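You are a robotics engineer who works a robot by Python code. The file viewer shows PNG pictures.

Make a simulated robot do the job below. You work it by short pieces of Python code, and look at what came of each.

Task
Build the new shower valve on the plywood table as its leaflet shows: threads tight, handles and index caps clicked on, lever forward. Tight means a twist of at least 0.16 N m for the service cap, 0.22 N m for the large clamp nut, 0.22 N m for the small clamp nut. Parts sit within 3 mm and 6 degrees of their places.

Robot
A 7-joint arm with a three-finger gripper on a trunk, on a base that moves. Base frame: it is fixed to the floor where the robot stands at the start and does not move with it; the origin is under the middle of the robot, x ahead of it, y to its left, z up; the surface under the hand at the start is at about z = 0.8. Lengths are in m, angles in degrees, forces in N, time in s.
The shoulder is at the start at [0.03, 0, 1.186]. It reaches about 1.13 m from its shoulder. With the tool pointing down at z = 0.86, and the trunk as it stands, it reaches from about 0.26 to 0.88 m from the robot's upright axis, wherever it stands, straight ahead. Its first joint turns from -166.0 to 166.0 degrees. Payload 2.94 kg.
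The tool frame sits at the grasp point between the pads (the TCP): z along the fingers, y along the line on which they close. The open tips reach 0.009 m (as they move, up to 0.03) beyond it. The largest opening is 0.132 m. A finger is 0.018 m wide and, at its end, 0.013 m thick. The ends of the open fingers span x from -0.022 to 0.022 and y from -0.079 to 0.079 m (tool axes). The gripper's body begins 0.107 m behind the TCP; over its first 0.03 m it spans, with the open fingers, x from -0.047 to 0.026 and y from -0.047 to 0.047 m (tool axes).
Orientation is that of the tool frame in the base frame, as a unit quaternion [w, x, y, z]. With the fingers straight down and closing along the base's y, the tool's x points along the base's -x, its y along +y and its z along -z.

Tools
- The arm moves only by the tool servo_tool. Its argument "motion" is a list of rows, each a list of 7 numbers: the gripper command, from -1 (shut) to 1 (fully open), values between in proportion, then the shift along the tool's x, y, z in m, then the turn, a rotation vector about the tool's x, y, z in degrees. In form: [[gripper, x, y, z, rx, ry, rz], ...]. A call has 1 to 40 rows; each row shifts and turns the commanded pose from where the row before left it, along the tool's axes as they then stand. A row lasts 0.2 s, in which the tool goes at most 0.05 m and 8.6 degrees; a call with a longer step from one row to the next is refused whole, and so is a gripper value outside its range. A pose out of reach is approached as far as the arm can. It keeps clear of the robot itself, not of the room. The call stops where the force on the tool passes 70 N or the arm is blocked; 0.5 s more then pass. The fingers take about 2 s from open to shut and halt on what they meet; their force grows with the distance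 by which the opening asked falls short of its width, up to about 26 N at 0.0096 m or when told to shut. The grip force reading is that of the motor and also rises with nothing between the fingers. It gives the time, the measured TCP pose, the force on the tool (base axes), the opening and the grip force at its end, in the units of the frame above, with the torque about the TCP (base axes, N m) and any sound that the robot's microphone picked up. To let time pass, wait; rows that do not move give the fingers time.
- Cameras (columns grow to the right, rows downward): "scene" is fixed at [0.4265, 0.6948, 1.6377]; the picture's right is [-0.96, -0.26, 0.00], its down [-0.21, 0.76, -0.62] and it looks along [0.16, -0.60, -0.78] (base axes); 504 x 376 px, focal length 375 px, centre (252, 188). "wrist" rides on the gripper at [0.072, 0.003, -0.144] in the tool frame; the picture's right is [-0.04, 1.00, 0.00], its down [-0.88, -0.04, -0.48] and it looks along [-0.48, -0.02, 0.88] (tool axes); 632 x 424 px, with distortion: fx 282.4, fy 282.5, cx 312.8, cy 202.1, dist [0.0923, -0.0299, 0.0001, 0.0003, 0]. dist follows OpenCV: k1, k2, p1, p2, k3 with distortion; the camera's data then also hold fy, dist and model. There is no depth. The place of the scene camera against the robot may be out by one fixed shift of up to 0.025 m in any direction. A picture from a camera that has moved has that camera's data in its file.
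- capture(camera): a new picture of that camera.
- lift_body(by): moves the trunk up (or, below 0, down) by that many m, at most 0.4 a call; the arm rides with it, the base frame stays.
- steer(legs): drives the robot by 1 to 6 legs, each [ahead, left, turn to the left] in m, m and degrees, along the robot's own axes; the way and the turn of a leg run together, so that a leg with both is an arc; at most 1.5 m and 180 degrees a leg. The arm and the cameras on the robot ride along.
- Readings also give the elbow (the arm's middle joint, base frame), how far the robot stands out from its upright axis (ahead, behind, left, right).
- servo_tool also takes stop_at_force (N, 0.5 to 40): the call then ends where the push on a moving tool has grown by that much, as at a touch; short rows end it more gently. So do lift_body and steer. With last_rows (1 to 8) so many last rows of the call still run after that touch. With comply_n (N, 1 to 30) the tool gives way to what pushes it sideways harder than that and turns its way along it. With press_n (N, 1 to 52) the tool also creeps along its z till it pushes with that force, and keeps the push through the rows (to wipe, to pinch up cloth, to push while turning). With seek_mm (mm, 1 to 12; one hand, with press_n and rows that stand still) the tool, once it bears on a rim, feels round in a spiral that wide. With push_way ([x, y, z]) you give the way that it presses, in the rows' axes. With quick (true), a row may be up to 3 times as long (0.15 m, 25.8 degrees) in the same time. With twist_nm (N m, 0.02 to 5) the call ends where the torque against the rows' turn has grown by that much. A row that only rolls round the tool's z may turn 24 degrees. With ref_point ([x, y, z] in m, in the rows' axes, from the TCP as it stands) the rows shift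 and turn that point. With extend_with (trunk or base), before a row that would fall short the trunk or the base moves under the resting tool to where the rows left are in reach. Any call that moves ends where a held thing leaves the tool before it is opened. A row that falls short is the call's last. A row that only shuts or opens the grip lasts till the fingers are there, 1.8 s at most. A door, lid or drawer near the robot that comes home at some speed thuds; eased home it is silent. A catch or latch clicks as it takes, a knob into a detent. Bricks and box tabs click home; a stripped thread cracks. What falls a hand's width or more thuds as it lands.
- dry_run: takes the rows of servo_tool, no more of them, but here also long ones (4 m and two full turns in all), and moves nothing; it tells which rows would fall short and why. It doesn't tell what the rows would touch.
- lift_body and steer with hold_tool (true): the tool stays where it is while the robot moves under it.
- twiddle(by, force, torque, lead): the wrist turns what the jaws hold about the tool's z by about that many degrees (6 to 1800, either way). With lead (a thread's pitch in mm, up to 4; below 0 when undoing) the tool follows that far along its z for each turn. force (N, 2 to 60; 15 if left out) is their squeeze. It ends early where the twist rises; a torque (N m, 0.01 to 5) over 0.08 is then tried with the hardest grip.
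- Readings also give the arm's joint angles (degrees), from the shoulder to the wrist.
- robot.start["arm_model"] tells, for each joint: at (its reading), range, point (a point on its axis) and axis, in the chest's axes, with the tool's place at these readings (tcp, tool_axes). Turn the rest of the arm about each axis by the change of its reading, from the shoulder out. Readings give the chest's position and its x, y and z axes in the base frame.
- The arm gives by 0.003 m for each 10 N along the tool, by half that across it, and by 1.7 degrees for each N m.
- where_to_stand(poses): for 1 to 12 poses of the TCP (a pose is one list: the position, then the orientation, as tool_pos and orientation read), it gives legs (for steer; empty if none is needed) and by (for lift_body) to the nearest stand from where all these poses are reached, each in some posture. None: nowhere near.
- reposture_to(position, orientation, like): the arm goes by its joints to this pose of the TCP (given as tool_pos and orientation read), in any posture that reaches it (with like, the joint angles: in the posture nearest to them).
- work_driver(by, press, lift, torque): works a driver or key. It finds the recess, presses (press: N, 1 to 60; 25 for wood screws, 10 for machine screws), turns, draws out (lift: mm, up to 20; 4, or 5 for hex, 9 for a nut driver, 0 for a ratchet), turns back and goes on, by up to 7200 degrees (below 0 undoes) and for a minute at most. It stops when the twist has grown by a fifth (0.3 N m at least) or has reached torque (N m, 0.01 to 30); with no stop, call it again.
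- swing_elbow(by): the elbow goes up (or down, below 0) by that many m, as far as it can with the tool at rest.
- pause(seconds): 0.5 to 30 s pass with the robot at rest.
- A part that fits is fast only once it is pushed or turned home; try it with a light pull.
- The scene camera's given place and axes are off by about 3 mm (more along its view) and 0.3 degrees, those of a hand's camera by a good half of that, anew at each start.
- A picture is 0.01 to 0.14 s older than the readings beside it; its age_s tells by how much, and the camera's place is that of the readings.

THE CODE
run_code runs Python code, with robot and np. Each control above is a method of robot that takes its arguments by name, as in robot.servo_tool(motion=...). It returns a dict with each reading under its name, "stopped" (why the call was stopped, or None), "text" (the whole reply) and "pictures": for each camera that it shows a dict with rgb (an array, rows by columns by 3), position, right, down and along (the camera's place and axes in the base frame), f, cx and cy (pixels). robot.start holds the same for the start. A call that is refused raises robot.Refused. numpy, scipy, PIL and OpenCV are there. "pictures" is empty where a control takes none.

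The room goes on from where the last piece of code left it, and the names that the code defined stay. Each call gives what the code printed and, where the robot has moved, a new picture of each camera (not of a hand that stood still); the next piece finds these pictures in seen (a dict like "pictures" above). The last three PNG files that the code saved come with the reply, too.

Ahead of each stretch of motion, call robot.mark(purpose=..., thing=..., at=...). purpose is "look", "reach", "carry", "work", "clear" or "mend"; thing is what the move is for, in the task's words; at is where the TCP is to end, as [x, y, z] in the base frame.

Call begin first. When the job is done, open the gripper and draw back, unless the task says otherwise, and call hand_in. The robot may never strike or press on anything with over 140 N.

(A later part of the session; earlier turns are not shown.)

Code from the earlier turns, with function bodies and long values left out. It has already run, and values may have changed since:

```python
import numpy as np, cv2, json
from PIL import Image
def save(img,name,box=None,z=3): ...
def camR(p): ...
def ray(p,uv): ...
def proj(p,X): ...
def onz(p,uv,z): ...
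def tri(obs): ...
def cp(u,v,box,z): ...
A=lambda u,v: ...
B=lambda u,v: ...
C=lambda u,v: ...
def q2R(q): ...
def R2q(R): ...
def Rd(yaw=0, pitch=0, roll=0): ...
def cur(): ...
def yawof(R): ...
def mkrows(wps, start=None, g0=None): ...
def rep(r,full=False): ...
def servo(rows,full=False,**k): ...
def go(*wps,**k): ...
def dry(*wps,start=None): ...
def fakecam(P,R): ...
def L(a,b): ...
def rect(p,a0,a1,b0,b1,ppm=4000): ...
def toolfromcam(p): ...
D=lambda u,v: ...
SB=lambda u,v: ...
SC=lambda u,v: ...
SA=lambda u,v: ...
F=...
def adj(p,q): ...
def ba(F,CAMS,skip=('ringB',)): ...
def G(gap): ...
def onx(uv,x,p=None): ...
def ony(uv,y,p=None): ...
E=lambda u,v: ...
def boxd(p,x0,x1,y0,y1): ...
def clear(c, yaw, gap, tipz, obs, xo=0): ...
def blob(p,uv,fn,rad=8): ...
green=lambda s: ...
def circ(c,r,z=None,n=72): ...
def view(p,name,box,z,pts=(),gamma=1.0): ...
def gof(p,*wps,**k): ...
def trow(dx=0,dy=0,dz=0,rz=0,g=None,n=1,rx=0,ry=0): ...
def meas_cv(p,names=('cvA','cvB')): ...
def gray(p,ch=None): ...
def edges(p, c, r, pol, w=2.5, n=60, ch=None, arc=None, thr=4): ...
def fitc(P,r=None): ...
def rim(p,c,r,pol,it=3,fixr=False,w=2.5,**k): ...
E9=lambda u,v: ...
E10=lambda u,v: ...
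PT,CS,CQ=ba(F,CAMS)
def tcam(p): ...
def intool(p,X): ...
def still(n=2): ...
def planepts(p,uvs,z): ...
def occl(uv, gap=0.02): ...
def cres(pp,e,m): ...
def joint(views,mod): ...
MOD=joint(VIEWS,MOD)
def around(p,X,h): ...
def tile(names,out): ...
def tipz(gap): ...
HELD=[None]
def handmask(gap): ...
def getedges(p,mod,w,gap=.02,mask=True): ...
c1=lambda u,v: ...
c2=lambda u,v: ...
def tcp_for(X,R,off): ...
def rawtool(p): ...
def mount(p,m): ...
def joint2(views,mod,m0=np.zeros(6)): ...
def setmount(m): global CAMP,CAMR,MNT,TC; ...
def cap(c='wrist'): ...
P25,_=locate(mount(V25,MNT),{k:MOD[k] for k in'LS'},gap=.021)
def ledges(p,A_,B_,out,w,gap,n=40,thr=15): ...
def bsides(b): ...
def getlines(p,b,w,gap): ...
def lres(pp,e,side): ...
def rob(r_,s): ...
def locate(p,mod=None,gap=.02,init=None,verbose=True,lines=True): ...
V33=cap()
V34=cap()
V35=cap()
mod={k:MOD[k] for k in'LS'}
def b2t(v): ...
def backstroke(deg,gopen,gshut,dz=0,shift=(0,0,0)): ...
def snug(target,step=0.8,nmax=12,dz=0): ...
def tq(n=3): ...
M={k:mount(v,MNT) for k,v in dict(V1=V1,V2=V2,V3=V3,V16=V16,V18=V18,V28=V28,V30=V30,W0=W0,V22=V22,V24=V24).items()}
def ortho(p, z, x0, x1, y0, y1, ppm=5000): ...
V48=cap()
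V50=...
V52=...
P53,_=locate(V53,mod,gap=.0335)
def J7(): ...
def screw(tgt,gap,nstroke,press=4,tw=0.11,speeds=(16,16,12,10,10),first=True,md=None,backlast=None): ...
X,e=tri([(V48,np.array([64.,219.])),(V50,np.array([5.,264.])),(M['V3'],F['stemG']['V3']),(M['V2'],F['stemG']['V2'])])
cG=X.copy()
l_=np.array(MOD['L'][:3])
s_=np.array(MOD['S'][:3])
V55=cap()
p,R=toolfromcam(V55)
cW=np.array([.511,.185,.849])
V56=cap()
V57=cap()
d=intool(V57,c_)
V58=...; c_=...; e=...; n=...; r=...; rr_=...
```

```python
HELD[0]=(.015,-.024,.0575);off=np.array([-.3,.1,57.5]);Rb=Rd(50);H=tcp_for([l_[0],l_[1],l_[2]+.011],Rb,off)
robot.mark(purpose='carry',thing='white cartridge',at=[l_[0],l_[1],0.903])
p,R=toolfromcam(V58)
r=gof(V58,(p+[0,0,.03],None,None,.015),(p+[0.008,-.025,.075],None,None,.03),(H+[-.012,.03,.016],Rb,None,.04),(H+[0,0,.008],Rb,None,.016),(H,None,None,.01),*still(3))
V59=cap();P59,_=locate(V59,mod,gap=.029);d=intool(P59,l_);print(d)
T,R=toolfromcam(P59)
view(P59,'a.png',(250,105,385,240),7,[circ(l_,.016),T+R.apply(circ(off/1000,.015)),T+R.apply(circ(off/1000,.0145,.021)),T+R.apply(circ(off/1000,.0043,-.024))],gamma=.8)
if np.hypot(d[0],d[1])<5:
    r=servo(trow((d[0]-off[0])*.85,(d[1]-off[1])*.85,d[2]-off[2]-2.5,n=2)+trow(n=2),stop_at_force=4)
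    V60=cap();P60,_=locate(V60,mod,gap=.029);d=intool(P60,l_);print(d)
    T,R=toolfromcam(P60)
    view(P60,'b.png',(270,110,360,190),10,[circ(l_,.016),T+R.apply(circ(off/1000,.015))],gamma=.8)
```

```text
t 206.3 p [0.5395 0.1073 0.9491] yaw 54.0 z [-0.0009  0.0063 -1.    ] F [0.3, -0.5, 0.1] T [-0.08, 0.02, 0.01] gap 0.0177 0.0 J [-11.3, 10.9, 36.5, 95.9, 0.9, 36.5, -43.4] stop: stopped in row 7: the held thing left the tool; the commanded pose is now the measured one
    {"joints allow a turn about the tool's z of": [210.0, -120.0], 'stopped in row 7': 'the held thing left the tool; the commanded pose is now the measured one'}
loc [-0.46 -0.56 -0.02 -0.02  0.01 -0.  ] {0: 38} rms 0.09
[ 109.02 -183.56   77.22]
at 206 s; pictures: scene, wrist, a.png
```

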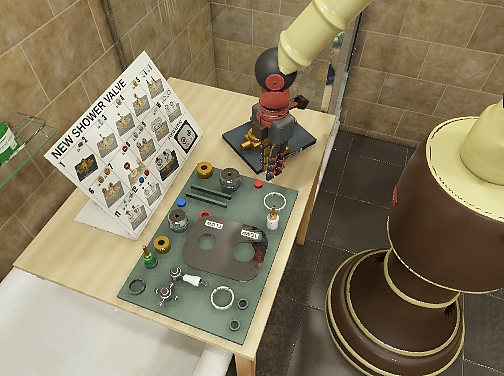

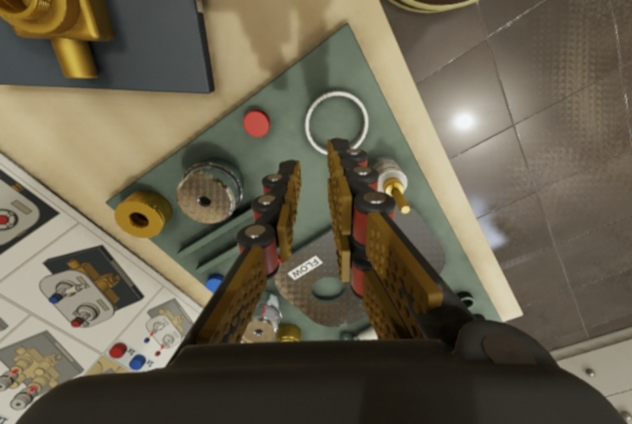

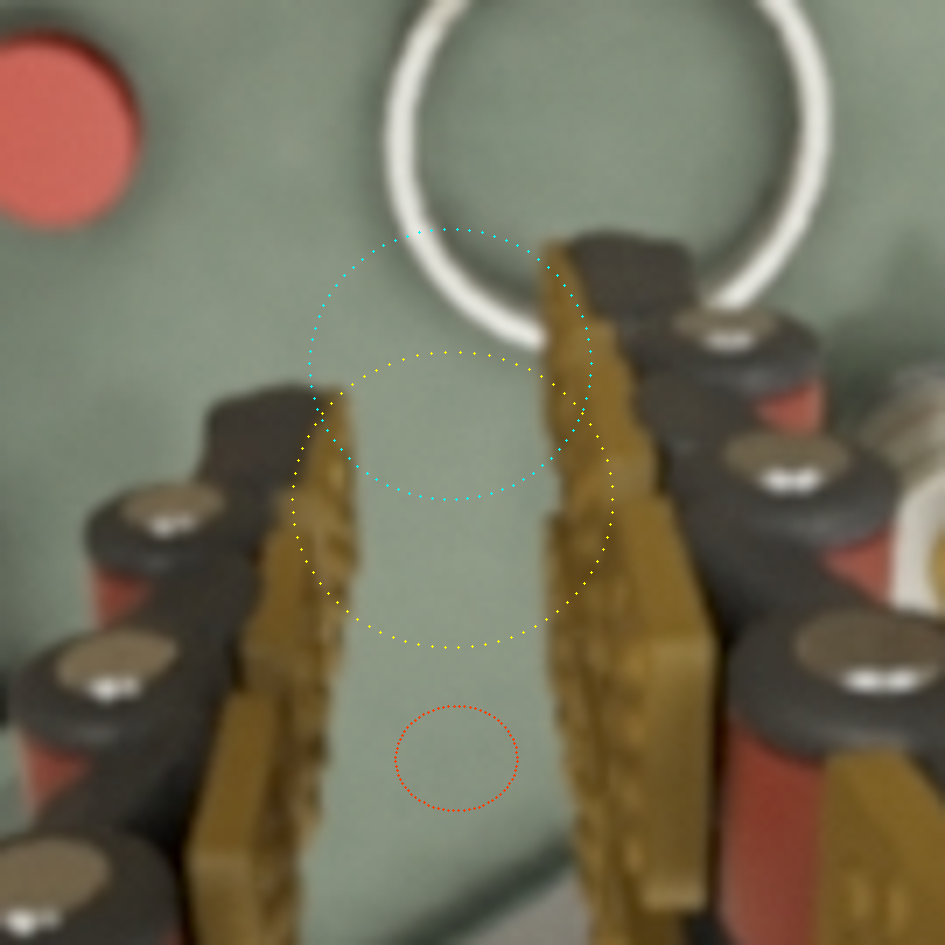

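```python
HELD[0]=None
V59=cap()
X,e=tri([(V59,np.array([406.,209.5])),(cap('scene'),F['stemW']['S'])]);print(X,e)
print(onz(V59,[406,209.5],.894))
cW=np.array([.5112,.184,.849])
# silhouette in the side view
def side(p,c,name,zs=(.81,.90),ppm=9000,hw=.03):
    d=np.array(c)-p['position'];d[2]=0;d/=np.linalg.norm(d);u=np.array([d[1],-d[0],0])
    aa,zz=np.meshgrid(np.arange(-hw,hw,1/ppm),np.arange(zs[1],zs[0],-1/ppm));X=np.array([c[0],c[1],0])+aa[...,None]*u+zz[...,None]*[0,0,1.]
    uv=proj(p,X.reshape(-1,3)).reshape(aa.shape+(2,)).astype(np.float32);im=cv2.remap(p['rgb'],uv[...,0],uv[...,1],cv2.INTER_CUBIC)
    for z in np.arange(np.ceil(zs[0]*100)/100,zs[1],.01):
        v=min(int((zs[1]-z)*ppm),im.shape[0]-1);im[v,::6]=(255,0,255);cv2.putText(im,'%d'%round(z*1000),(2,v-2),0,.45,(255,255,0),1)
    return im
Image.fromarray(np.hstack([side(p,cW,'',(.79,.91),7000) for p in(V33,V34,V35,V52)])).save('a.png')
view(V34,'b.png',(440,105,590,225),9)
```

```text
[0.508  0.1869 0.8979] [1.18, 0.4]
[0.5074 0.1895 0.894 ]
at 206 s; pictures: a.png, b.png
```

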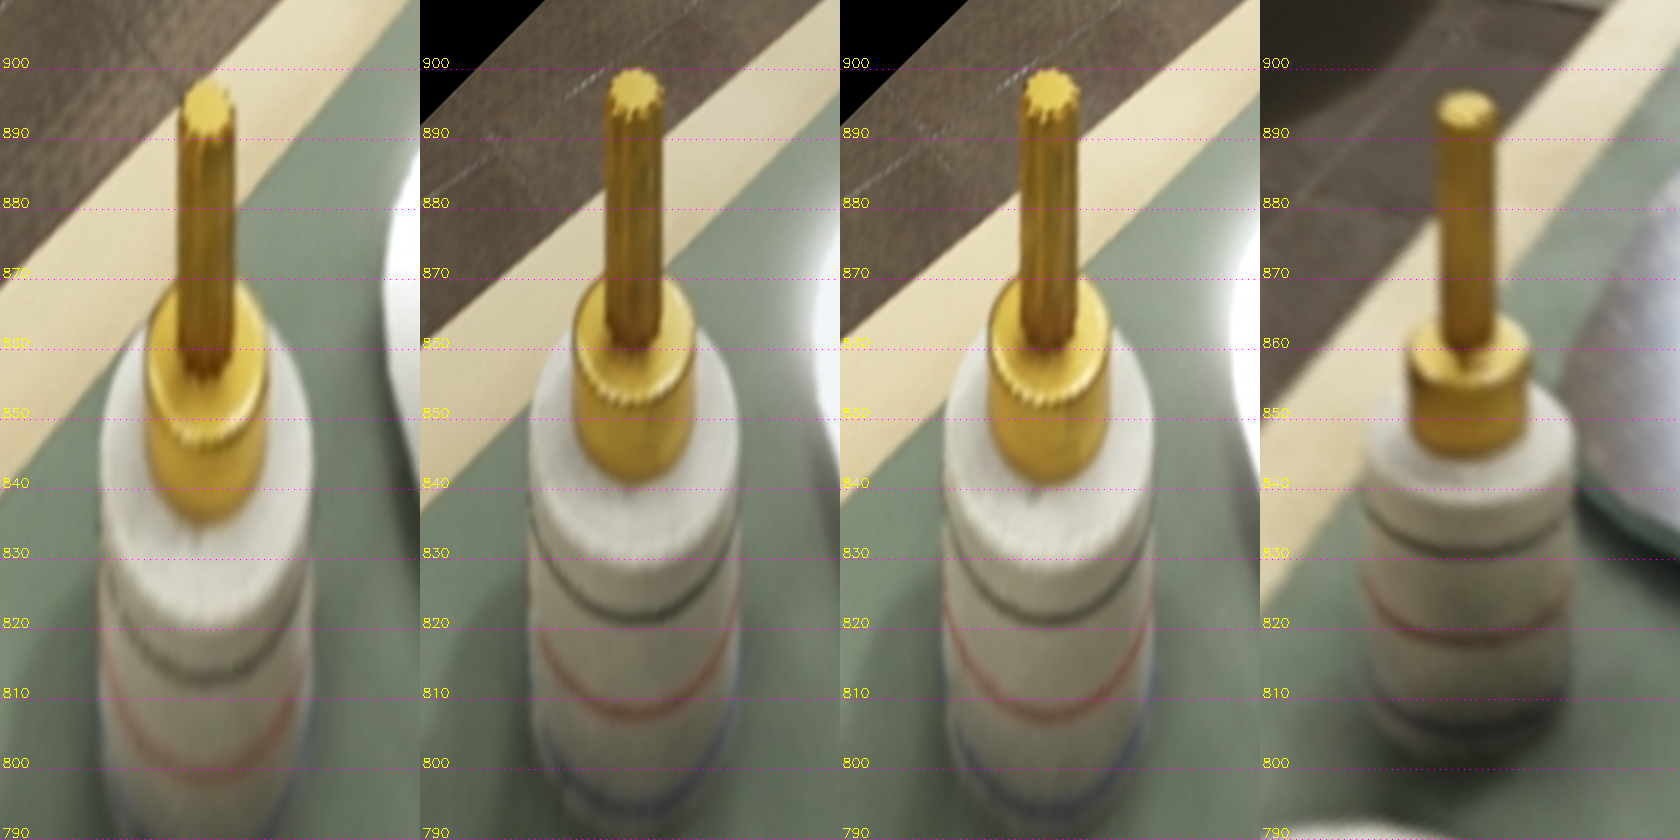

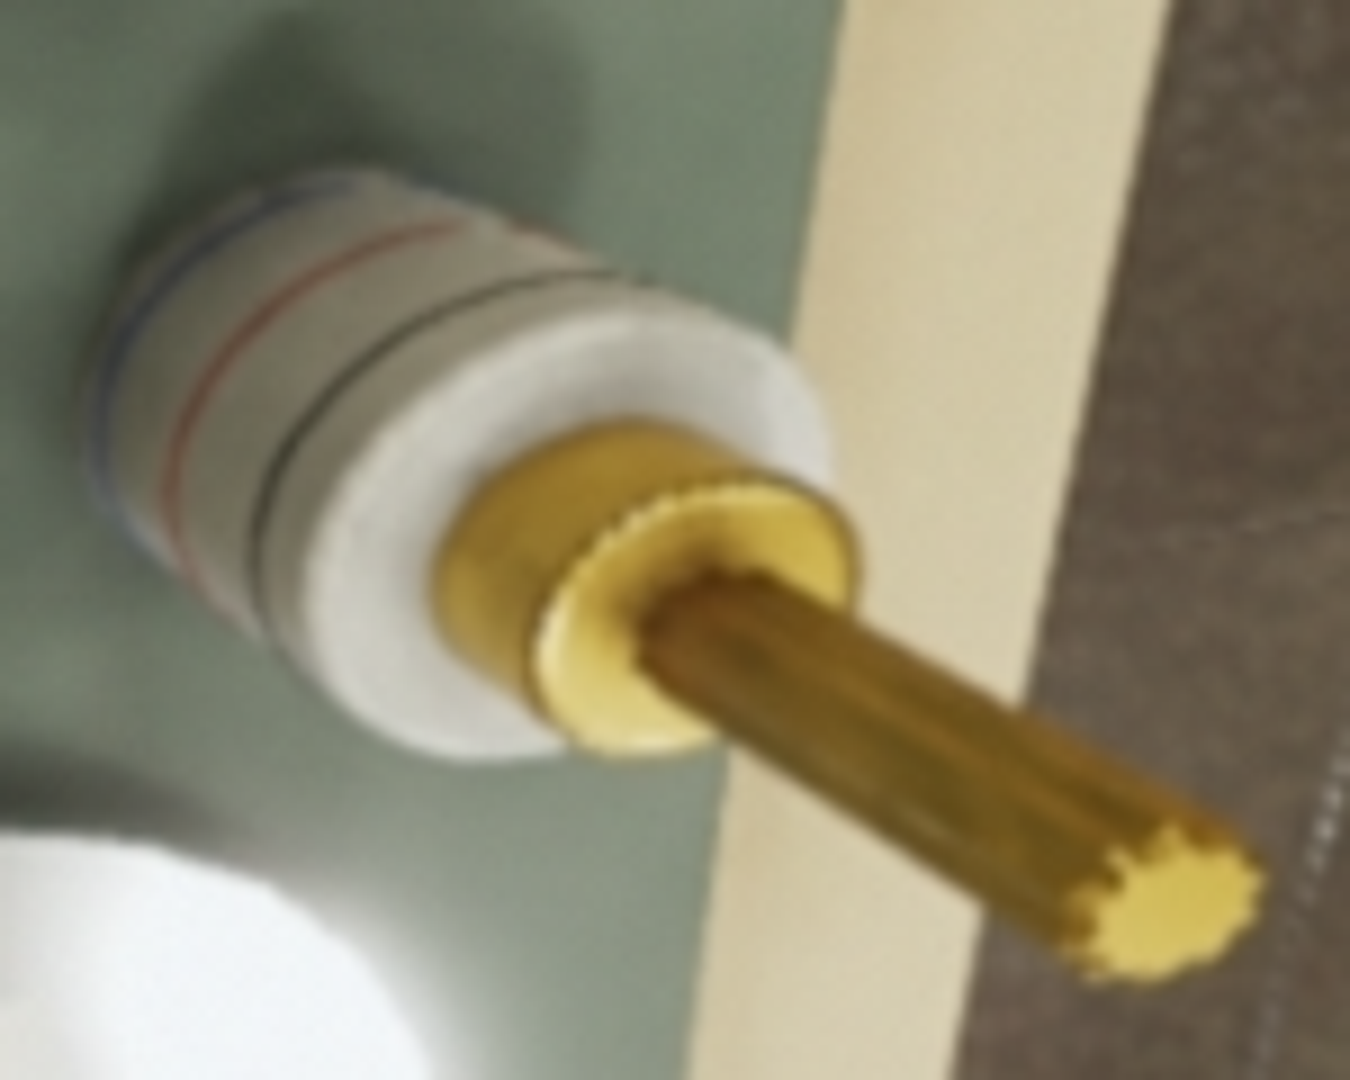

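```python
cW=np.array([.509,.186,.847])
robot.mark(purpose='mend',thing='white cartridge',at=[cW[0],cW[1],0.863])
r=gof(V59,([cW[0]+.003,cW[1]-.008,.942],Rd(55),G(.044),.025),([cW[0],cW[1],.925],Rd(55),None,.02),([cW[0],cW[1],.89],None,None,.014),*still(3))
V60=cap()
c_,rr_,e,n=rim(V60,cW,.015,-1,w=6,ch=(0,0,1));print(c_,rr_,e,n,intool(V60,c_))
view(V60,'a.png',(240,110,400,250),6,[circ(c_,rr_),circ(c_,.015,.8125),circ(c_,.0085,.861),circ(c_,.0045,.894)])
```

```text
t 208.6 p [0.5105 0.1831 0.8894] yaw 54.9 z [-0.0028  0.0053 -1.    ] F [-0.6, 0.2, -0.4] T [0.01, 0.0, 0.02] gap 0.0434 0.1 J [-20.7, 15.1, 39.7, 94.9, 0.7, 30.0, -34.6] stop: None
    {'mean force': [-0.23, 0.23, -0.06], "joints allow a turn about the tool's z of": [200.0, -130.0]}
[0.5088 0.1871 0.847 ] 0.015183370251428237 0.3 54 [-2.2   2.77 42.77]
at 209 s; pictures: scene, wrist, a.png
```

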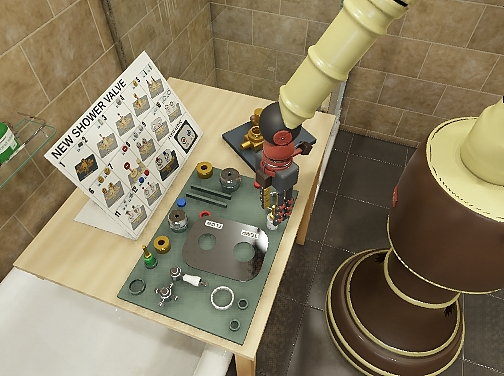

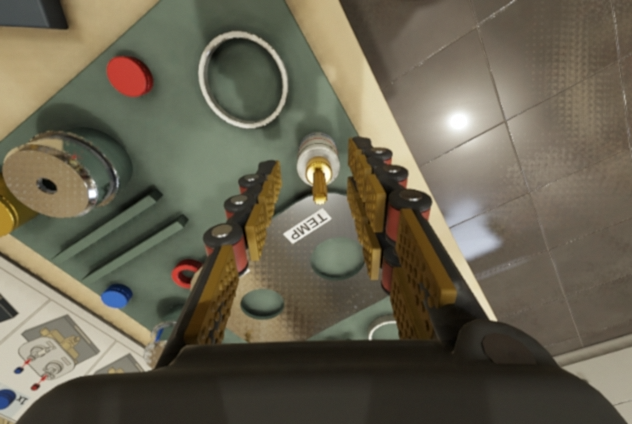

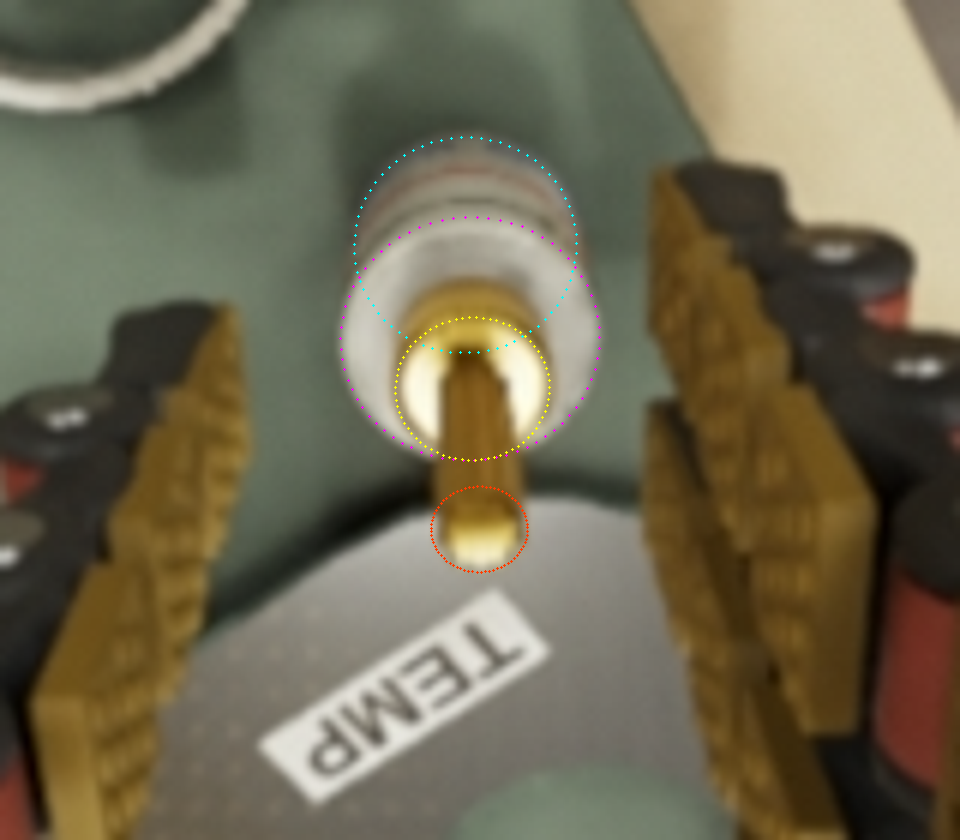

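```python
r=servo(trow(-2.0,2.5,11,n=2)+trow(0,0,15,n=3)+trow(n=2),stop_at_force=4)
V61=cap();c_,rr_,e,n=rim(V61,c_,.015,-1,w=5,ch=(0,0,1));d=intool(V61,c_);print(c_,rr_,e,n,d)
if not r['stopped'] and np.hypot(d[0],d[1])<3:
    r=servo(trow(d[0]*.7,d[1]*.7,0,g=G(.038))+trow(g=G(.022))+trow(g=G(.022)))
    V62=cap();c_,rr_,e,n=rim(V62,c_,.015,-1,w=3,ch=(0,0,1));d=intool(V62,c_);print(c_,rr_,e,n,d)
    robot.mark(purpose='carry',thing='white cartridge',at=[l_[0],l_[1],0.903])
    r=servo(trow(0,0,-15,n=2)+trow(n=1))
    V63=cap();T=tcam(V63);c2_,rr_,e,n=rim(T,d/1000,.015,-1,w=3,ch=(0,0,1));print(c2_*1000,rr_,e,n)
    z0=d[2]/1000
    view(T,'a.png',(250,120,385,240),7,[circ(c2_,rr_),circ(c2_,.015,z0+.0345),circ(c2_,.0085,z0-.014),circ(c2_,.0043,z0-.047)],gamma=.8)
```

```text
t 210.2 p [0.5092 0.1862 0.8643] yaw 54.9 z [-0.0028  0.0053 -1.    ] F [0.5, -0.3, 0.4] T [0.0, 0.01, 0.01] gap 0.0434 0.0 J [-21.0, 17.6, 40.8, 93.8, 0.7, 27.7, -34.4] stop: None
    {'mean force': [0.1, -0.08, -0.01], "joints allow a turn about the tool's z of": [200.0, -130.0]}
[0.5091 0.188  0.847 ] 0.015081652420759503 0.41 55 [-1.25  0.95 17.85]
t 211.9 p [0.5101 0.188  0.8648] yaw 54.8 z [-0.0073  0.0097 -0.9999] F [-0.9, -0.1, 2.5] T [-0.06, 0.02, 0.0] gap 0.029 15.9 J [-20.9, 17.8, 40.6, 93.5, 1.5, 28.0, -35.1] stop: None
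    {'mean force': [-0.28, 0.51, 1.39], "joints allow a turn about the tool's z of": [200.0, -130.0]}
[0.5092 0.1873 0.847 ] 0.01486841636670946 0.46 54 [ 0.76 -0.67 18.33]
t 212.7 p [0.5091 0.1884 0.879 ] yaw 54.7 z [-0.0073  0.0097 -0.9999] F [-0.2, 0.6, 0.4] T [0.0, -0.03, -0.05] gap 0.029 15.9 J [-20.9, 16.4, 40.1, 94.2, 1.6, 29.3, -35.2] stop: None
    {"joints allow a turn about the tool's z of": [200.0, -130.0]}
[ 1.8406 -0.7447 18.33  ] 0.014631881136270206 0.59 44
at 213 s; pictures: scene, wrist, a.png
```

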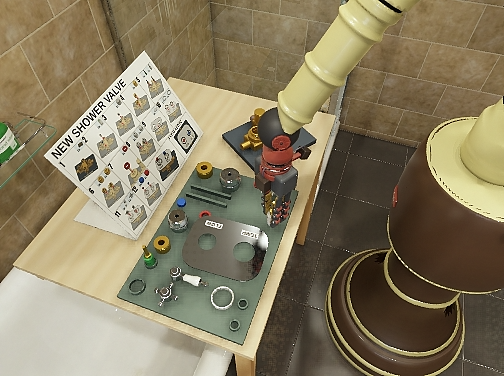

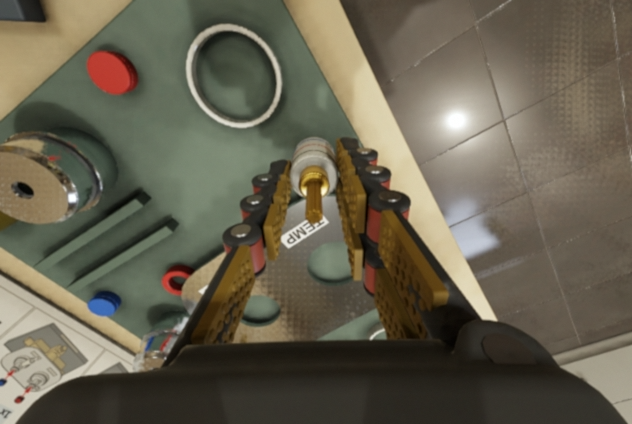

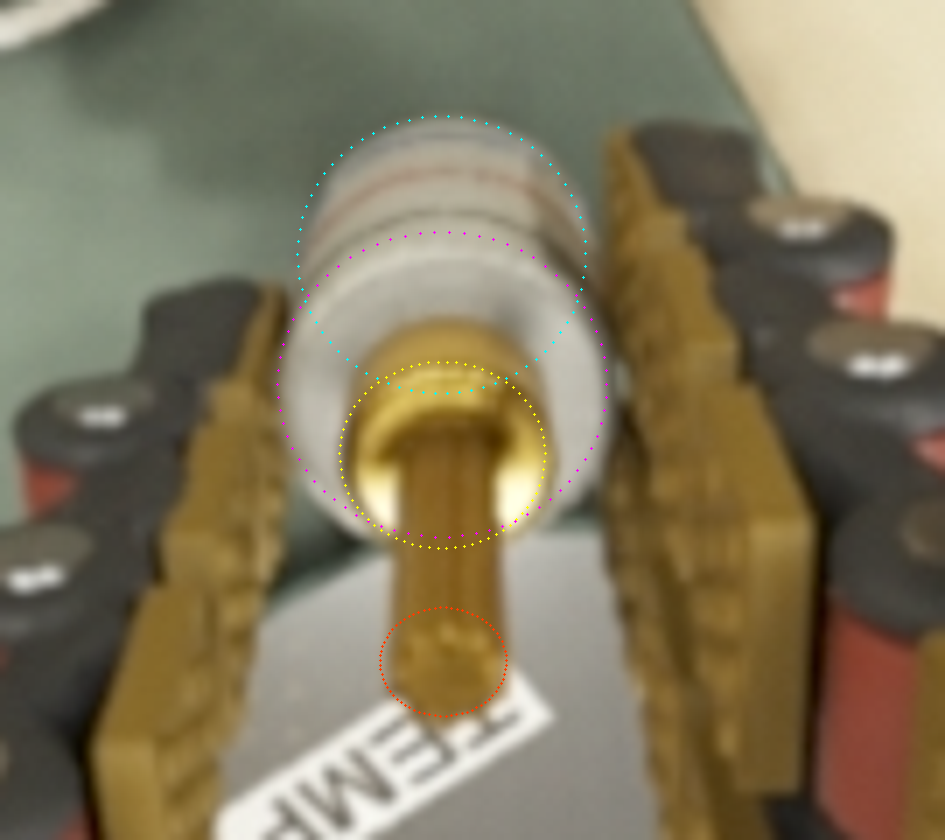

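```python
HELD[0]=(.015,-.029,.053);off=np.array([1.2,-.3,53]);Rb=Rd(50);H=tcp_for([l_[0],l_[1],l_[2]+.011],Rb,off)
p,R=toolfromcam(V63)
r=gof(V63,(p+[0.002,-.004,.03],None,None,.02),(p+[0.012,-.035,.066],None,None,.03),(H+[-.012,.03,.016],Rb,None,.035),(H+[0,0,.008],Rb,None,.016),(H,None,None,.01),*still(3))
V64=cap();P64,_=locate(V64,mod,gap=.029);d=intool(P64,l_);print(d)
T,R=toolfromcam(P64)
view(P64,'a.png',(250,105,385,240),7,[circ(l_,.016),T+R.apply(circ(off/1000,.015)),T+R.apply(circ(off/1000,.0148,.0183)),T+R.apply(circ(off/1000,.0043,-.029))],gamma=.8)
```

```text
t 216.4 p [ 0.6232 -0.0883  0.9346] yaw 50.1 z [ 0.0044 -0.0046 -1.    ] F [-0.4, 1.0, -0.3] T [-0.04, 0.02, 0.02] gap 0.029 15.4 J [8.5, 21.6, 33.1, 84.0, -0.3, 40.9, -58.3] stop: None
    {'mean force': [0.06, -0.27, -0.88], "joints allow a turn about the tool's z of": [230.0, -110.0]}
loc [-0.58 -1.51 -0.14 -0.05 -0.    0.01] {'S': 32, 2: 25, 3: 27} rms 0.17
[-0.74  0.23 63.99]
at 216 s; pictures: scene, wrist, a.png
```

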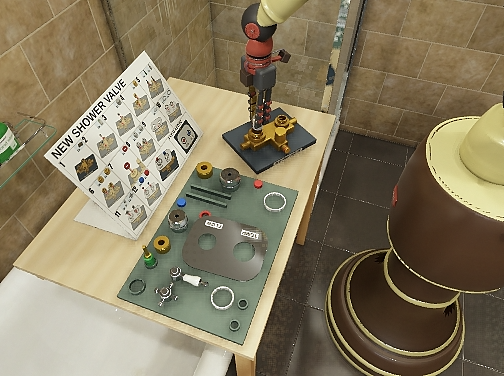

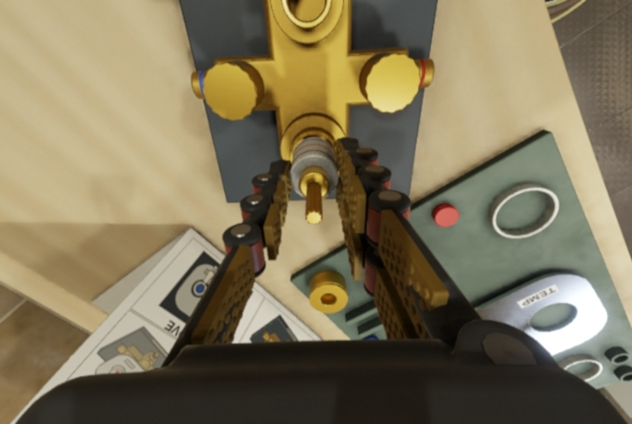

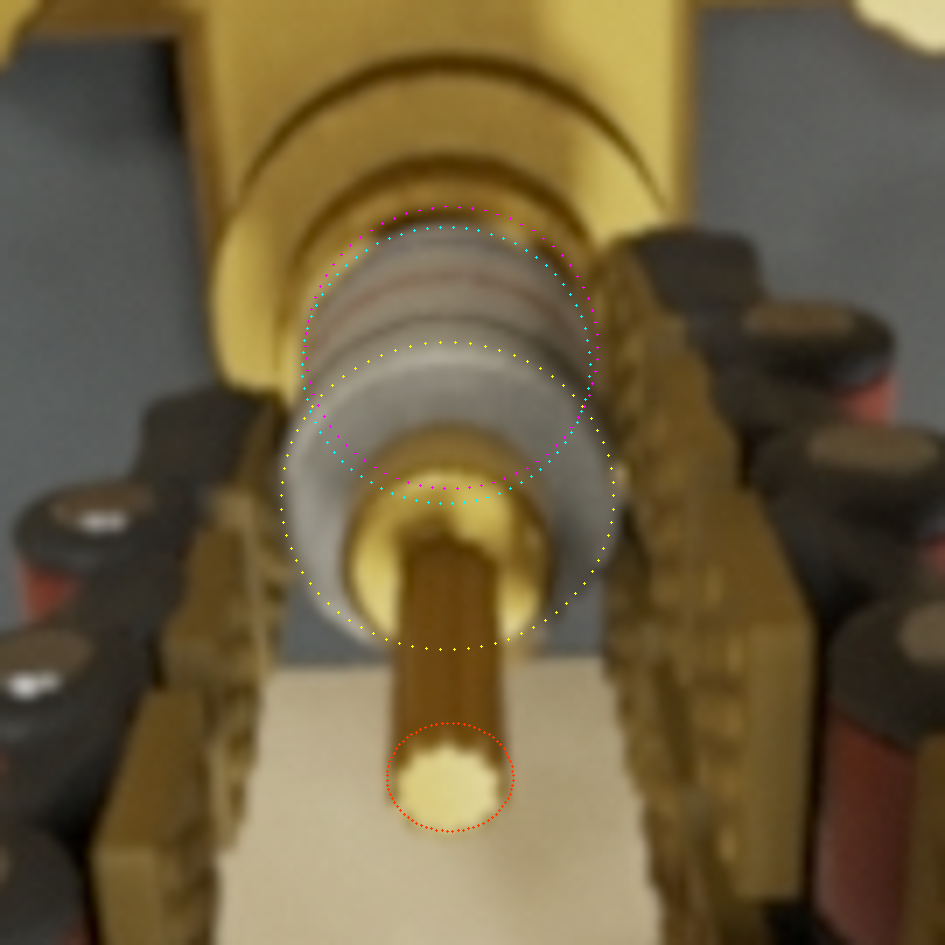

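```python
r=servo(trow(-1.7,0.3,8.5,n=2)+trow(n=2),stop_at_force=4)
V65=cap();P65,_=locate(V65,mod,gap=.029);d=intool(P65,l_);print(d)
T,R=toolfromcam(P65);off=np.array([1.4,0,53])
view(P65,'b.png',(270,110,360,190),10,[circ(l_,.016),T+R.apply(circ(off/1000,.015)),circ(l_,.0183)],gamma=.8)
```

```text
t 217.4 p [ 0.6248 -0.0854  0.9266] yaw 50.1 z [ 0.0044 -0.0046 -1.    ] F [0.4, 0.5, -0.8] T [0.01, 0.0, 0.02] gap 0.029 15.7 J [8.2, 22.2, 33.4, 83.7, -0.3, 40.2, -58.1] stop: None
    {'mean force': [0.01, 0.22, -0.78], "joints allow a turn about the tool's z of": [230.0, -110.0]}
loc [-0.09 -0.44  0.07 -0.02 -0.01 -0.02] {'S': 25, 2: 24, 3: 27} rms 0.17
[ 1.71 -0.51 56.01]
at 217 s; pictures: scene, wrist, b.png
```

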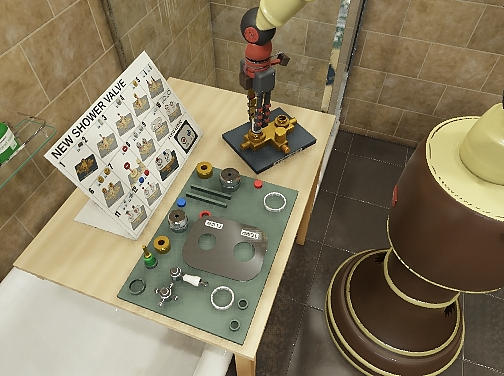

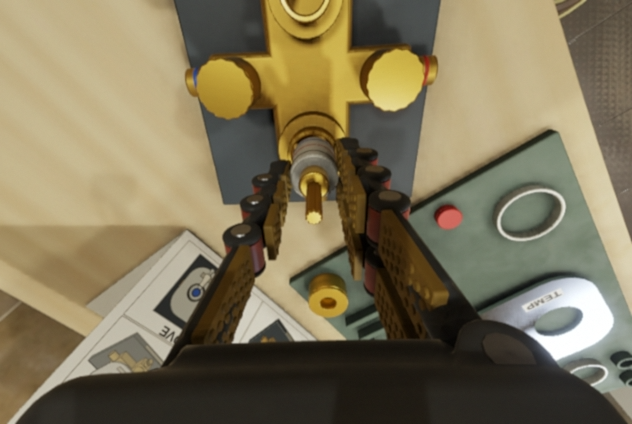

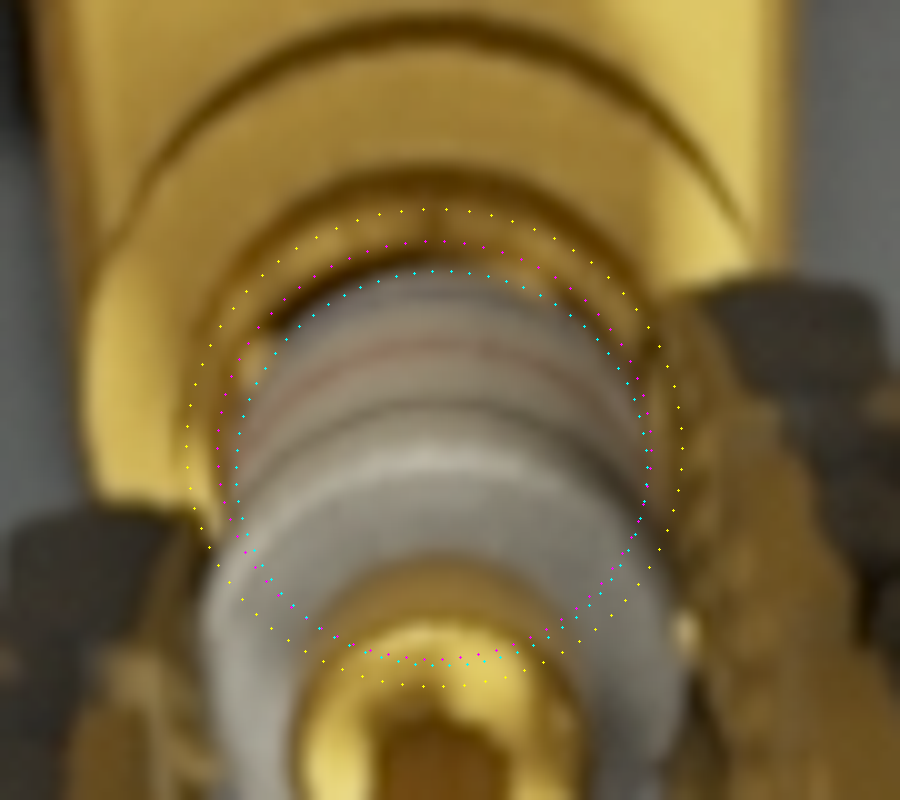

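```python
r=servo(trow(0.1,-0.3,2)+trow(0,0,28,n=9),stop_at_force=5)
V66=cap();P66,_=locate(V66,mod,gap=.029);d=intool(P66,l_);print(d,toolfromcam(P66)[0])
view(P66,'b.png',(250,110,385,240),6,[circ(l_,.016)],gamma=.8)
```

```text
t 220.0 p [ 0.6242 -0.0867  0.9013] yaw 50.1 z [ 0.0044 -0.0046 -1.    ] F [0.7, 0.6, -0.9] T [0.02, -0.02, -0.03] gap 0.029 15.2 J [8.3, 24.3, 34.3, 82.9, -0.3, 38.0, -58.1] stop: stopped in row 10: the force on the tool changed by as much as was asked; the commanded pose now lies on the row's line, as far along as the tool got
    {"joints allow a turn about the tool's z of": [230.0, -110.0], 'stopped in row 10': "the force on the tool changed by as much as was asked; the commanded pose now lies on the row's line, as far along as the tool got"}
loc [ 0.44 -0.37 -0.15 -0.01 -0.03 -0.06] {'S': 18, 2: 24, 3: 23} rms 0.15
[ 1.71  0.46 30.35] [ 0.624  -0.0871  0.9018]
at 220 s; pictures: scene, wrist, b.png
```

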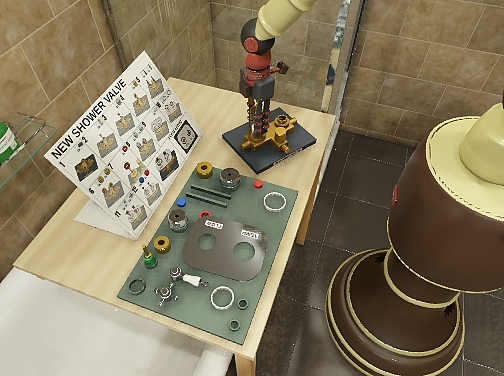

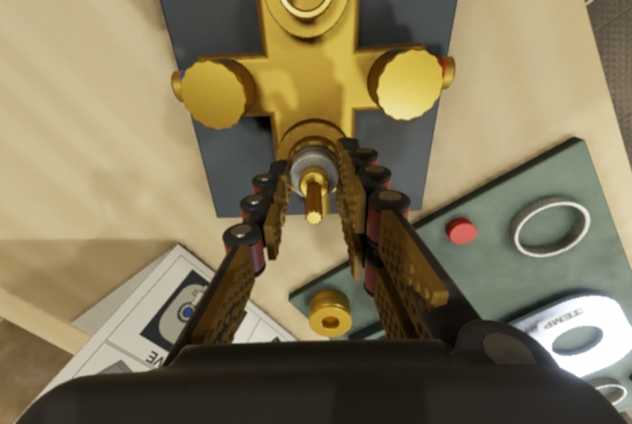

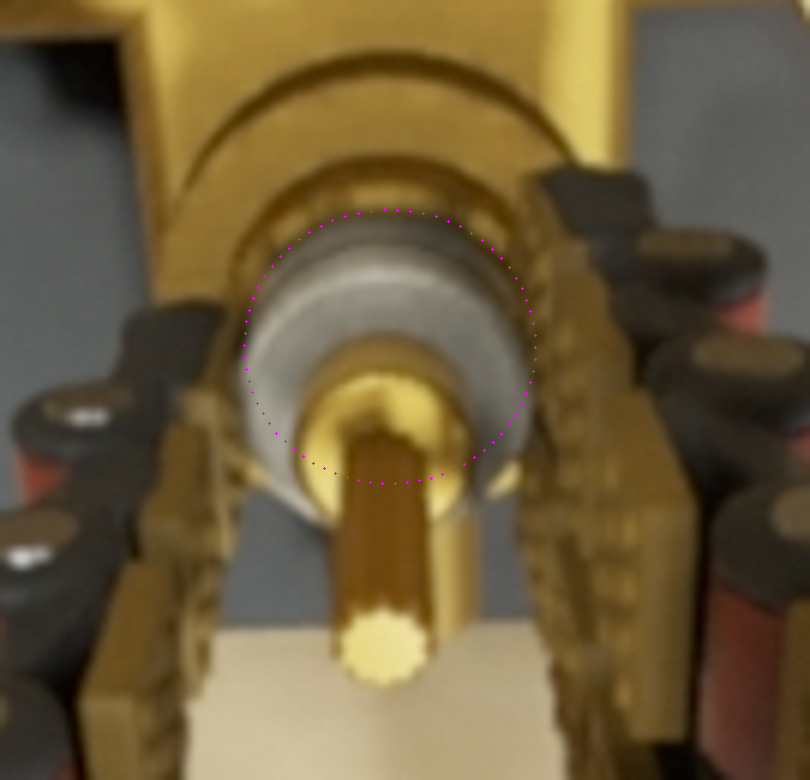

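```python
HELD[0]=None
robot.mark(purpose='clear',thing='white cartridge',at=[l_[0],l_[1],0.965])
r=servo(trow(0,0,-0.6)+trow(g=G(.04))+trow(n=1,g=G(.04)))
V67=cap();P67,_=locate(V67,mod,gap=.04);print(intool(P67,l_))
br=lambda s:s.mean(2)-120
a=blob(V66,[314,217],br,7);b=blob(V67,[314,215],br,9);print(a,b,[(z,onz(P66,a,z),onz(P67,b,z)) for z in(.926,.93)])
view(P67,'b.png',(250,110,385,240),6,[circ(l_,.016)],gamma=.8)
```

```text
t 221.3 p [ 0.6241 -0.0867  0.9018] yaw 50.1 z [-0.0001 -0.0045 -1.    ] F [0.2, -0.1, -0.6] T [-0.01, 0.02, 0.01] gap 0.0396 0.2 J [8.3, 24.3, 34.2, 82.9, -0.3, 38.1, -58.1] stop: None
    {'mean force': [0.34, -0.13, -0.01], "joints allow a turn about the tool's z of": [230.0, -110.0]}
loc [ 0.33 -0.1  -0.07 -0.04 -0.07 -0.04] {'L': 34, 'S': 18, 0: 10, 2: 21, 3: 23} rms 0.32
[ 1.79  0.17 30.87]
[314.0314 217.4276] [314.0874 213.6949] [(0.926, array([ 0.6259, -0.085 ,  0.926 ]), array([ 0.6245, -0.0861,  0.926 ])), (0.93, array([ 0.6242, -0.0868,  0.93  ]), array([ 0.6229, -0.0878,  0.93  ]))]
at 221 s; pictures: scene, wrist, b.png
```

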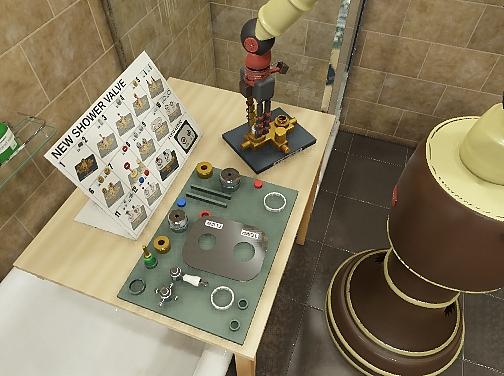

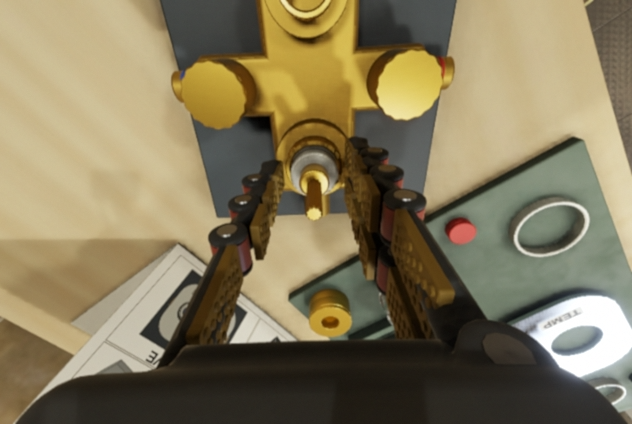

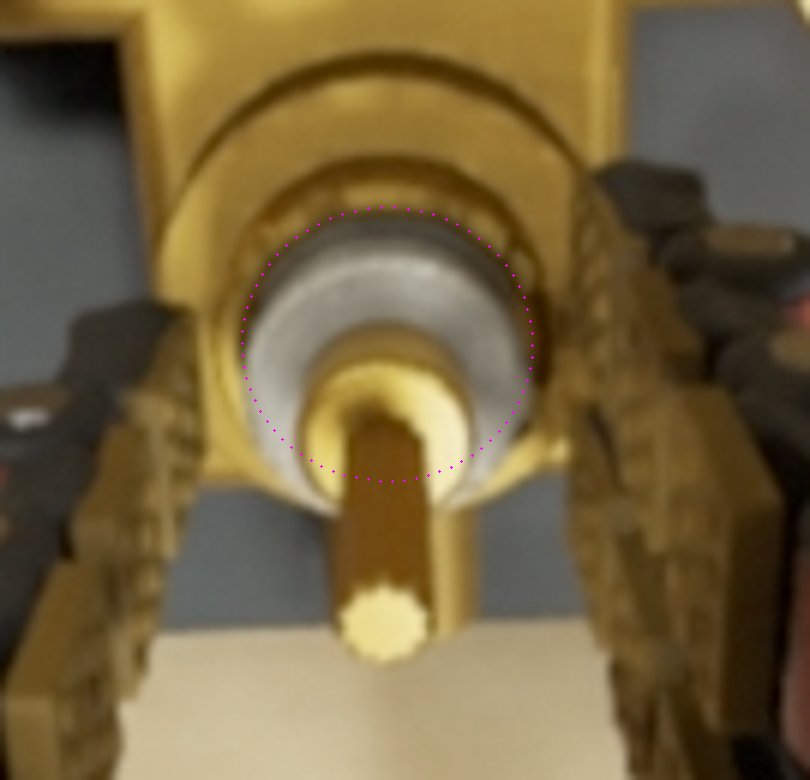

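```python
OB={'nutS':(.7545,.323,.0195,.838),'hub':(.692,.386,.0135,.846),'sl':(.7395,.253,.026,.86)}
cG=np.array([.7655,.371,.8475])
print([(y,float(clear(cG,y,.034,.8345,OB)[0])) for y in range(30,110,10)])
p,R=toolfromcam(V67)
robot.mark(purpose='reach',thing='green cartridge',at=[cG[0],cG[1],0.8645])
r=gof(V67,(p+[0,0,.04],None,None,.02),(p+[.012,.015,.064],None,None,.025),([.645,-.02,.968],Rd(53),None,.035),([cG[0]-.005,cG[1]-.015,.95],Rd(68),G(.035),.048),([cG[0],cG[1],.928],Rd(70),None,.022),([cG[0],cG[1],.89],None,None,.014),*still(3))
V68=cap();CG=(-.5,1,-.5)
c_,rr_,e,n=rim(V68,cG,.011,-1,w=6,ch=(-.3,1,-.3));print(c_,rr_,e,n,intool(V68,c_))
view(V68,'a.png',(250,120,385,240),7,[circ(c_,rr_),circ(c_,.011,.8205),circ(c_,.007,.856),circ(c_,.0043,.893)])
```

```text
[(30, 5.8), (40, 10.8), (50, 15.3), (60, 18.7), (70, 15.9), (80, 11.3), (90, 7.2), (100, 3.9)]
t 226.7 p [0.7687 0.3717 0.8919] yaw 69.8 z [-0.0002  0.0072 -1.    ] F [-0.1, 0.0, -0.2] T [-0.01, 0.0, 0.01] gap 0.0361 0.2 J [-26.5, 62.6, 12.9, 39.6, 0.5, 64.3, -43.4] stop: None
    {'mean force': [-0.24, -0.05, 0.05], "joints allow a turn about the tool's z of": [210.0, -130.0]}
[0.7637 0.3696 0.8475] 0.010643663837223547 0.48 26 [ 5.04  2.01 43.87]
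at 227 s; pictures: scene, wrist, a.png
```

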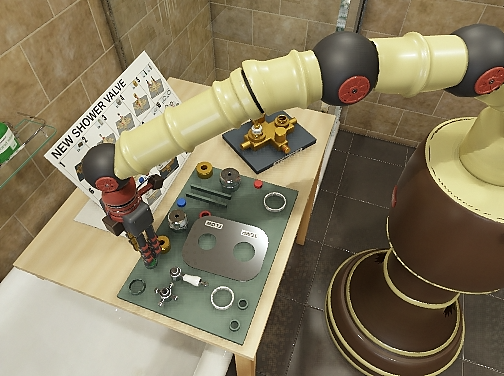

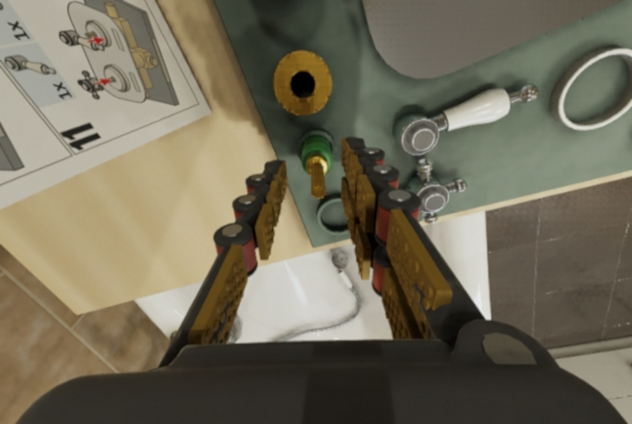

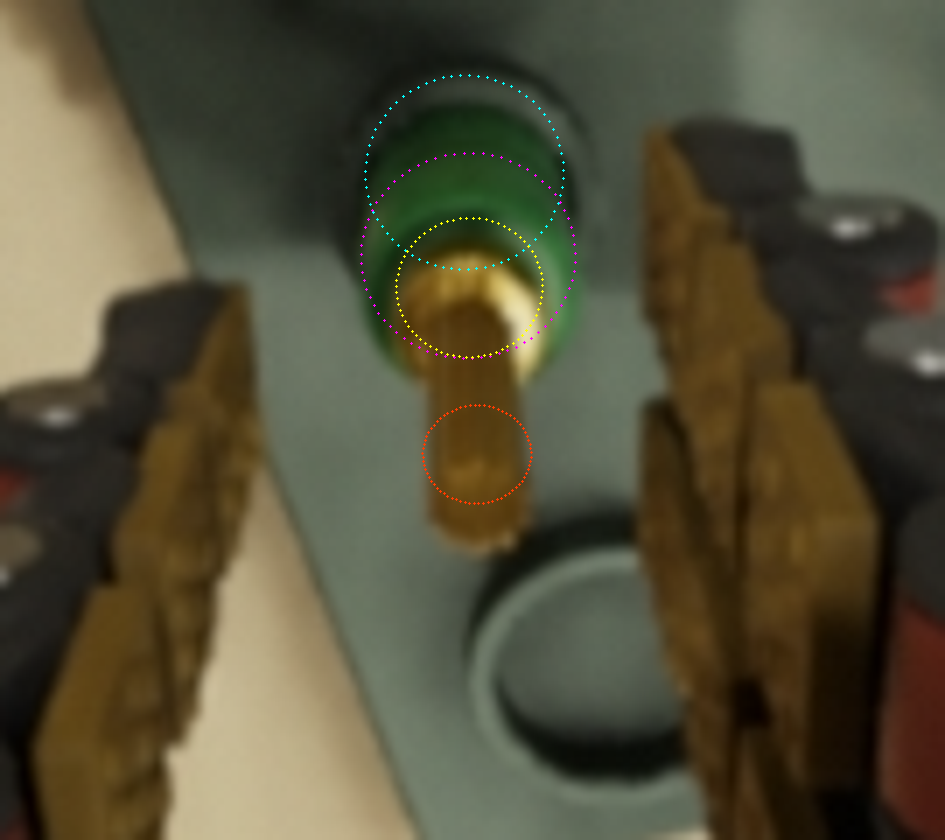

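```python
X=onz(V68,cp(478,503,(250,120),7),.893);d=intool(V68,[X[0],X[1],.8475]);print(X,d);cG=np.array([X[0],X[1],.8475])
r=servo(trow(d[0]*.9,d[1]*.9,11,n=2)+trow(0,0,d[2]-17-11,n=3)+trow(n=2),stop_at_force=4)
V69=cap();c_,rr_,e,n=rim(V69,cG,.011,-1,w=2.5,ch=(-.3,1,-.3),fixr=True);print(c_,rr_,e,n,intool(V69,c_),intool(V69,cG))
view(V69,'a.png',(250,120,385,250),7,[circ(cG,.011),circ(cG,.011,.8205),circ(cG,.007,.856),circ(cG,.0043,.893)],gamma=.8)
```

```text
[0.7652 0.3736 0.893 ] [ 0.74  1.98 43.9 ]
t 228.4 p [0.7658 0.3703 0.8651] yaw 69.6 z [-0.0018  0.0061 -1.    ] F [0.1, -0.3, 0.3] T [0.03, 0.02, 0.01] gap 0.0361 0.0 J [-26.5, 63.9, 13.7, 39.6, 0.5, 62.3, -43.4] stop: None
    {'mean force': [0.38, -0.05, 0.42], "joints allow a turn about the tool's z of": [210.0, -130.0]}
[0.7662 0.3724 0.8475] 0.011 0.4 22 [-2.59 -1.12 17.78] [-3.39  0.18 17.79]
at 228 s; pictures: scene, wrist, a.png
```

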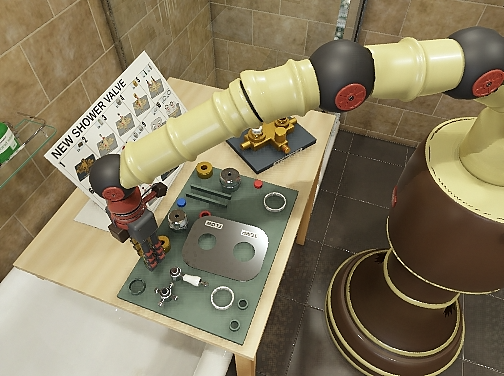

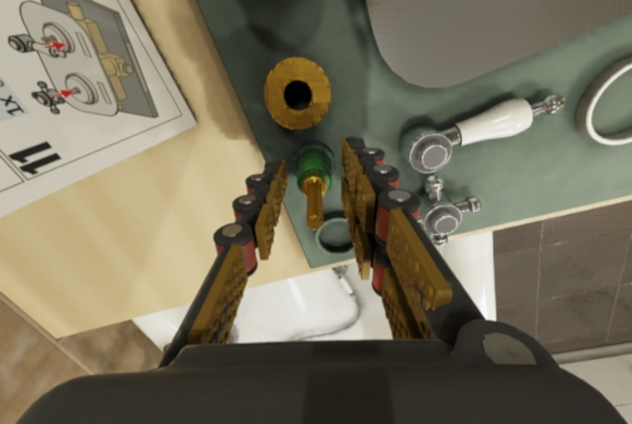

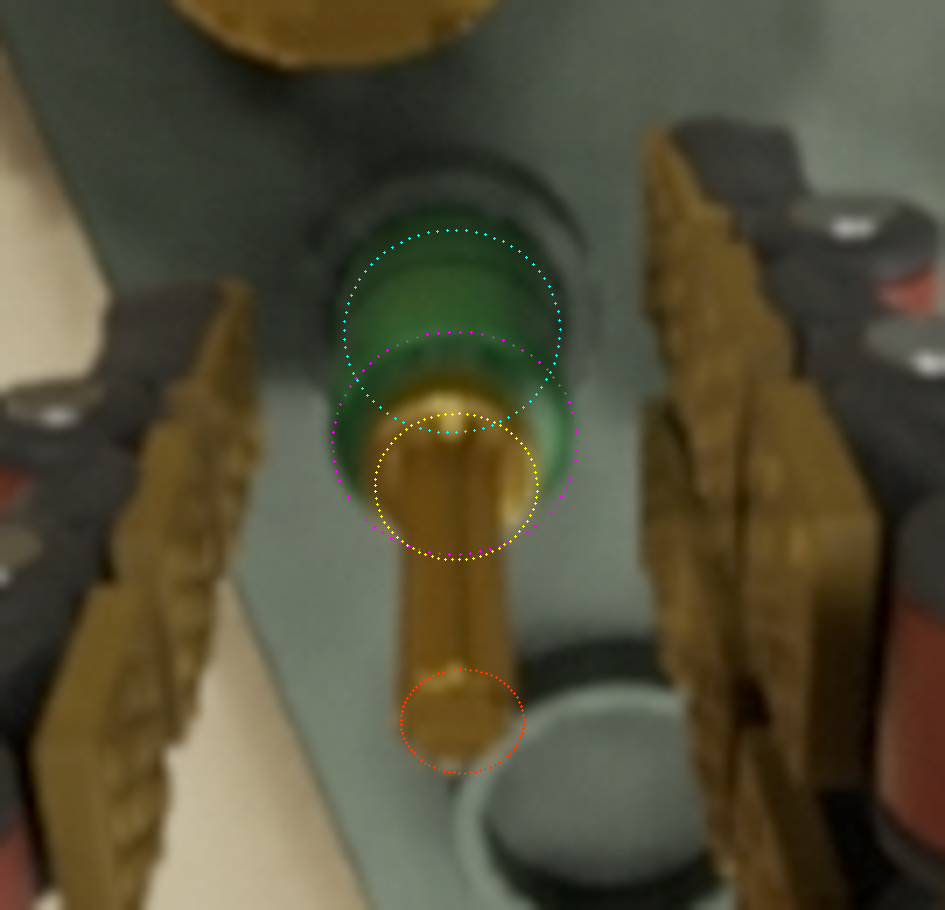

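```python
r=servo(trow(-1.3,-0.2,0.3,g=G(.031))+trow(g=G(.014))+trow(g=G(.014)))
V70=cap();print(toolfromcam(V70)[0])
robot.mark(purpose='carry',thing='green cartridge',at=[s_[0],s_[1],0.903])
r=servo(trow(0,0,-20,n=3)+trow(n=1))
V71=cap();T=tcam(V71);z0=.0175;c2_=np.array([0,0,z0])
view(T,'a.png',(250,120,385,250),7,[circ(c2_,.011),circ(c2_,.011,z0+.035),circ(c2_,.007,z0-.0085),circ(c2_,.0043,z0-.046)],gamma=.8)
```

```text
t 229.5 p [0.7659 0.372  0.8655] yaw 69.6 z [-0.0034  0.0049 -1.    ] F [-0.1, -1.4, 0.0] T [-0.01, 0.01, -0.01] gap 0.0212 16.9 J [-26.6, 64.4, 13.3, 39.1, 0.4, 62.7, -43.3] stop: None
    {'mean force': [-0.47, 0.24, -0.12], "joints allow a turn about the tool's z of": [210.0, -130.0]}
[0.765  0.3731 0.8658]
t 230.5 p [0.7666 0.3719 0.8867] yaw 69.6 z [-0.0029  0.0077 -1.    ] F [0.6, -0.4, -0.7] T [-0.01, 0.01, 0.01] gap 0.0212 16.3 J [-26.6, 62.6, 13.1, 40.0, 0.5, 63.8, -43.3] stop: None
    {"joints allow a turn about the tool's z of": [210.0, -130.0]}
at 231 s; pictures: scene, wrist, a.png
```

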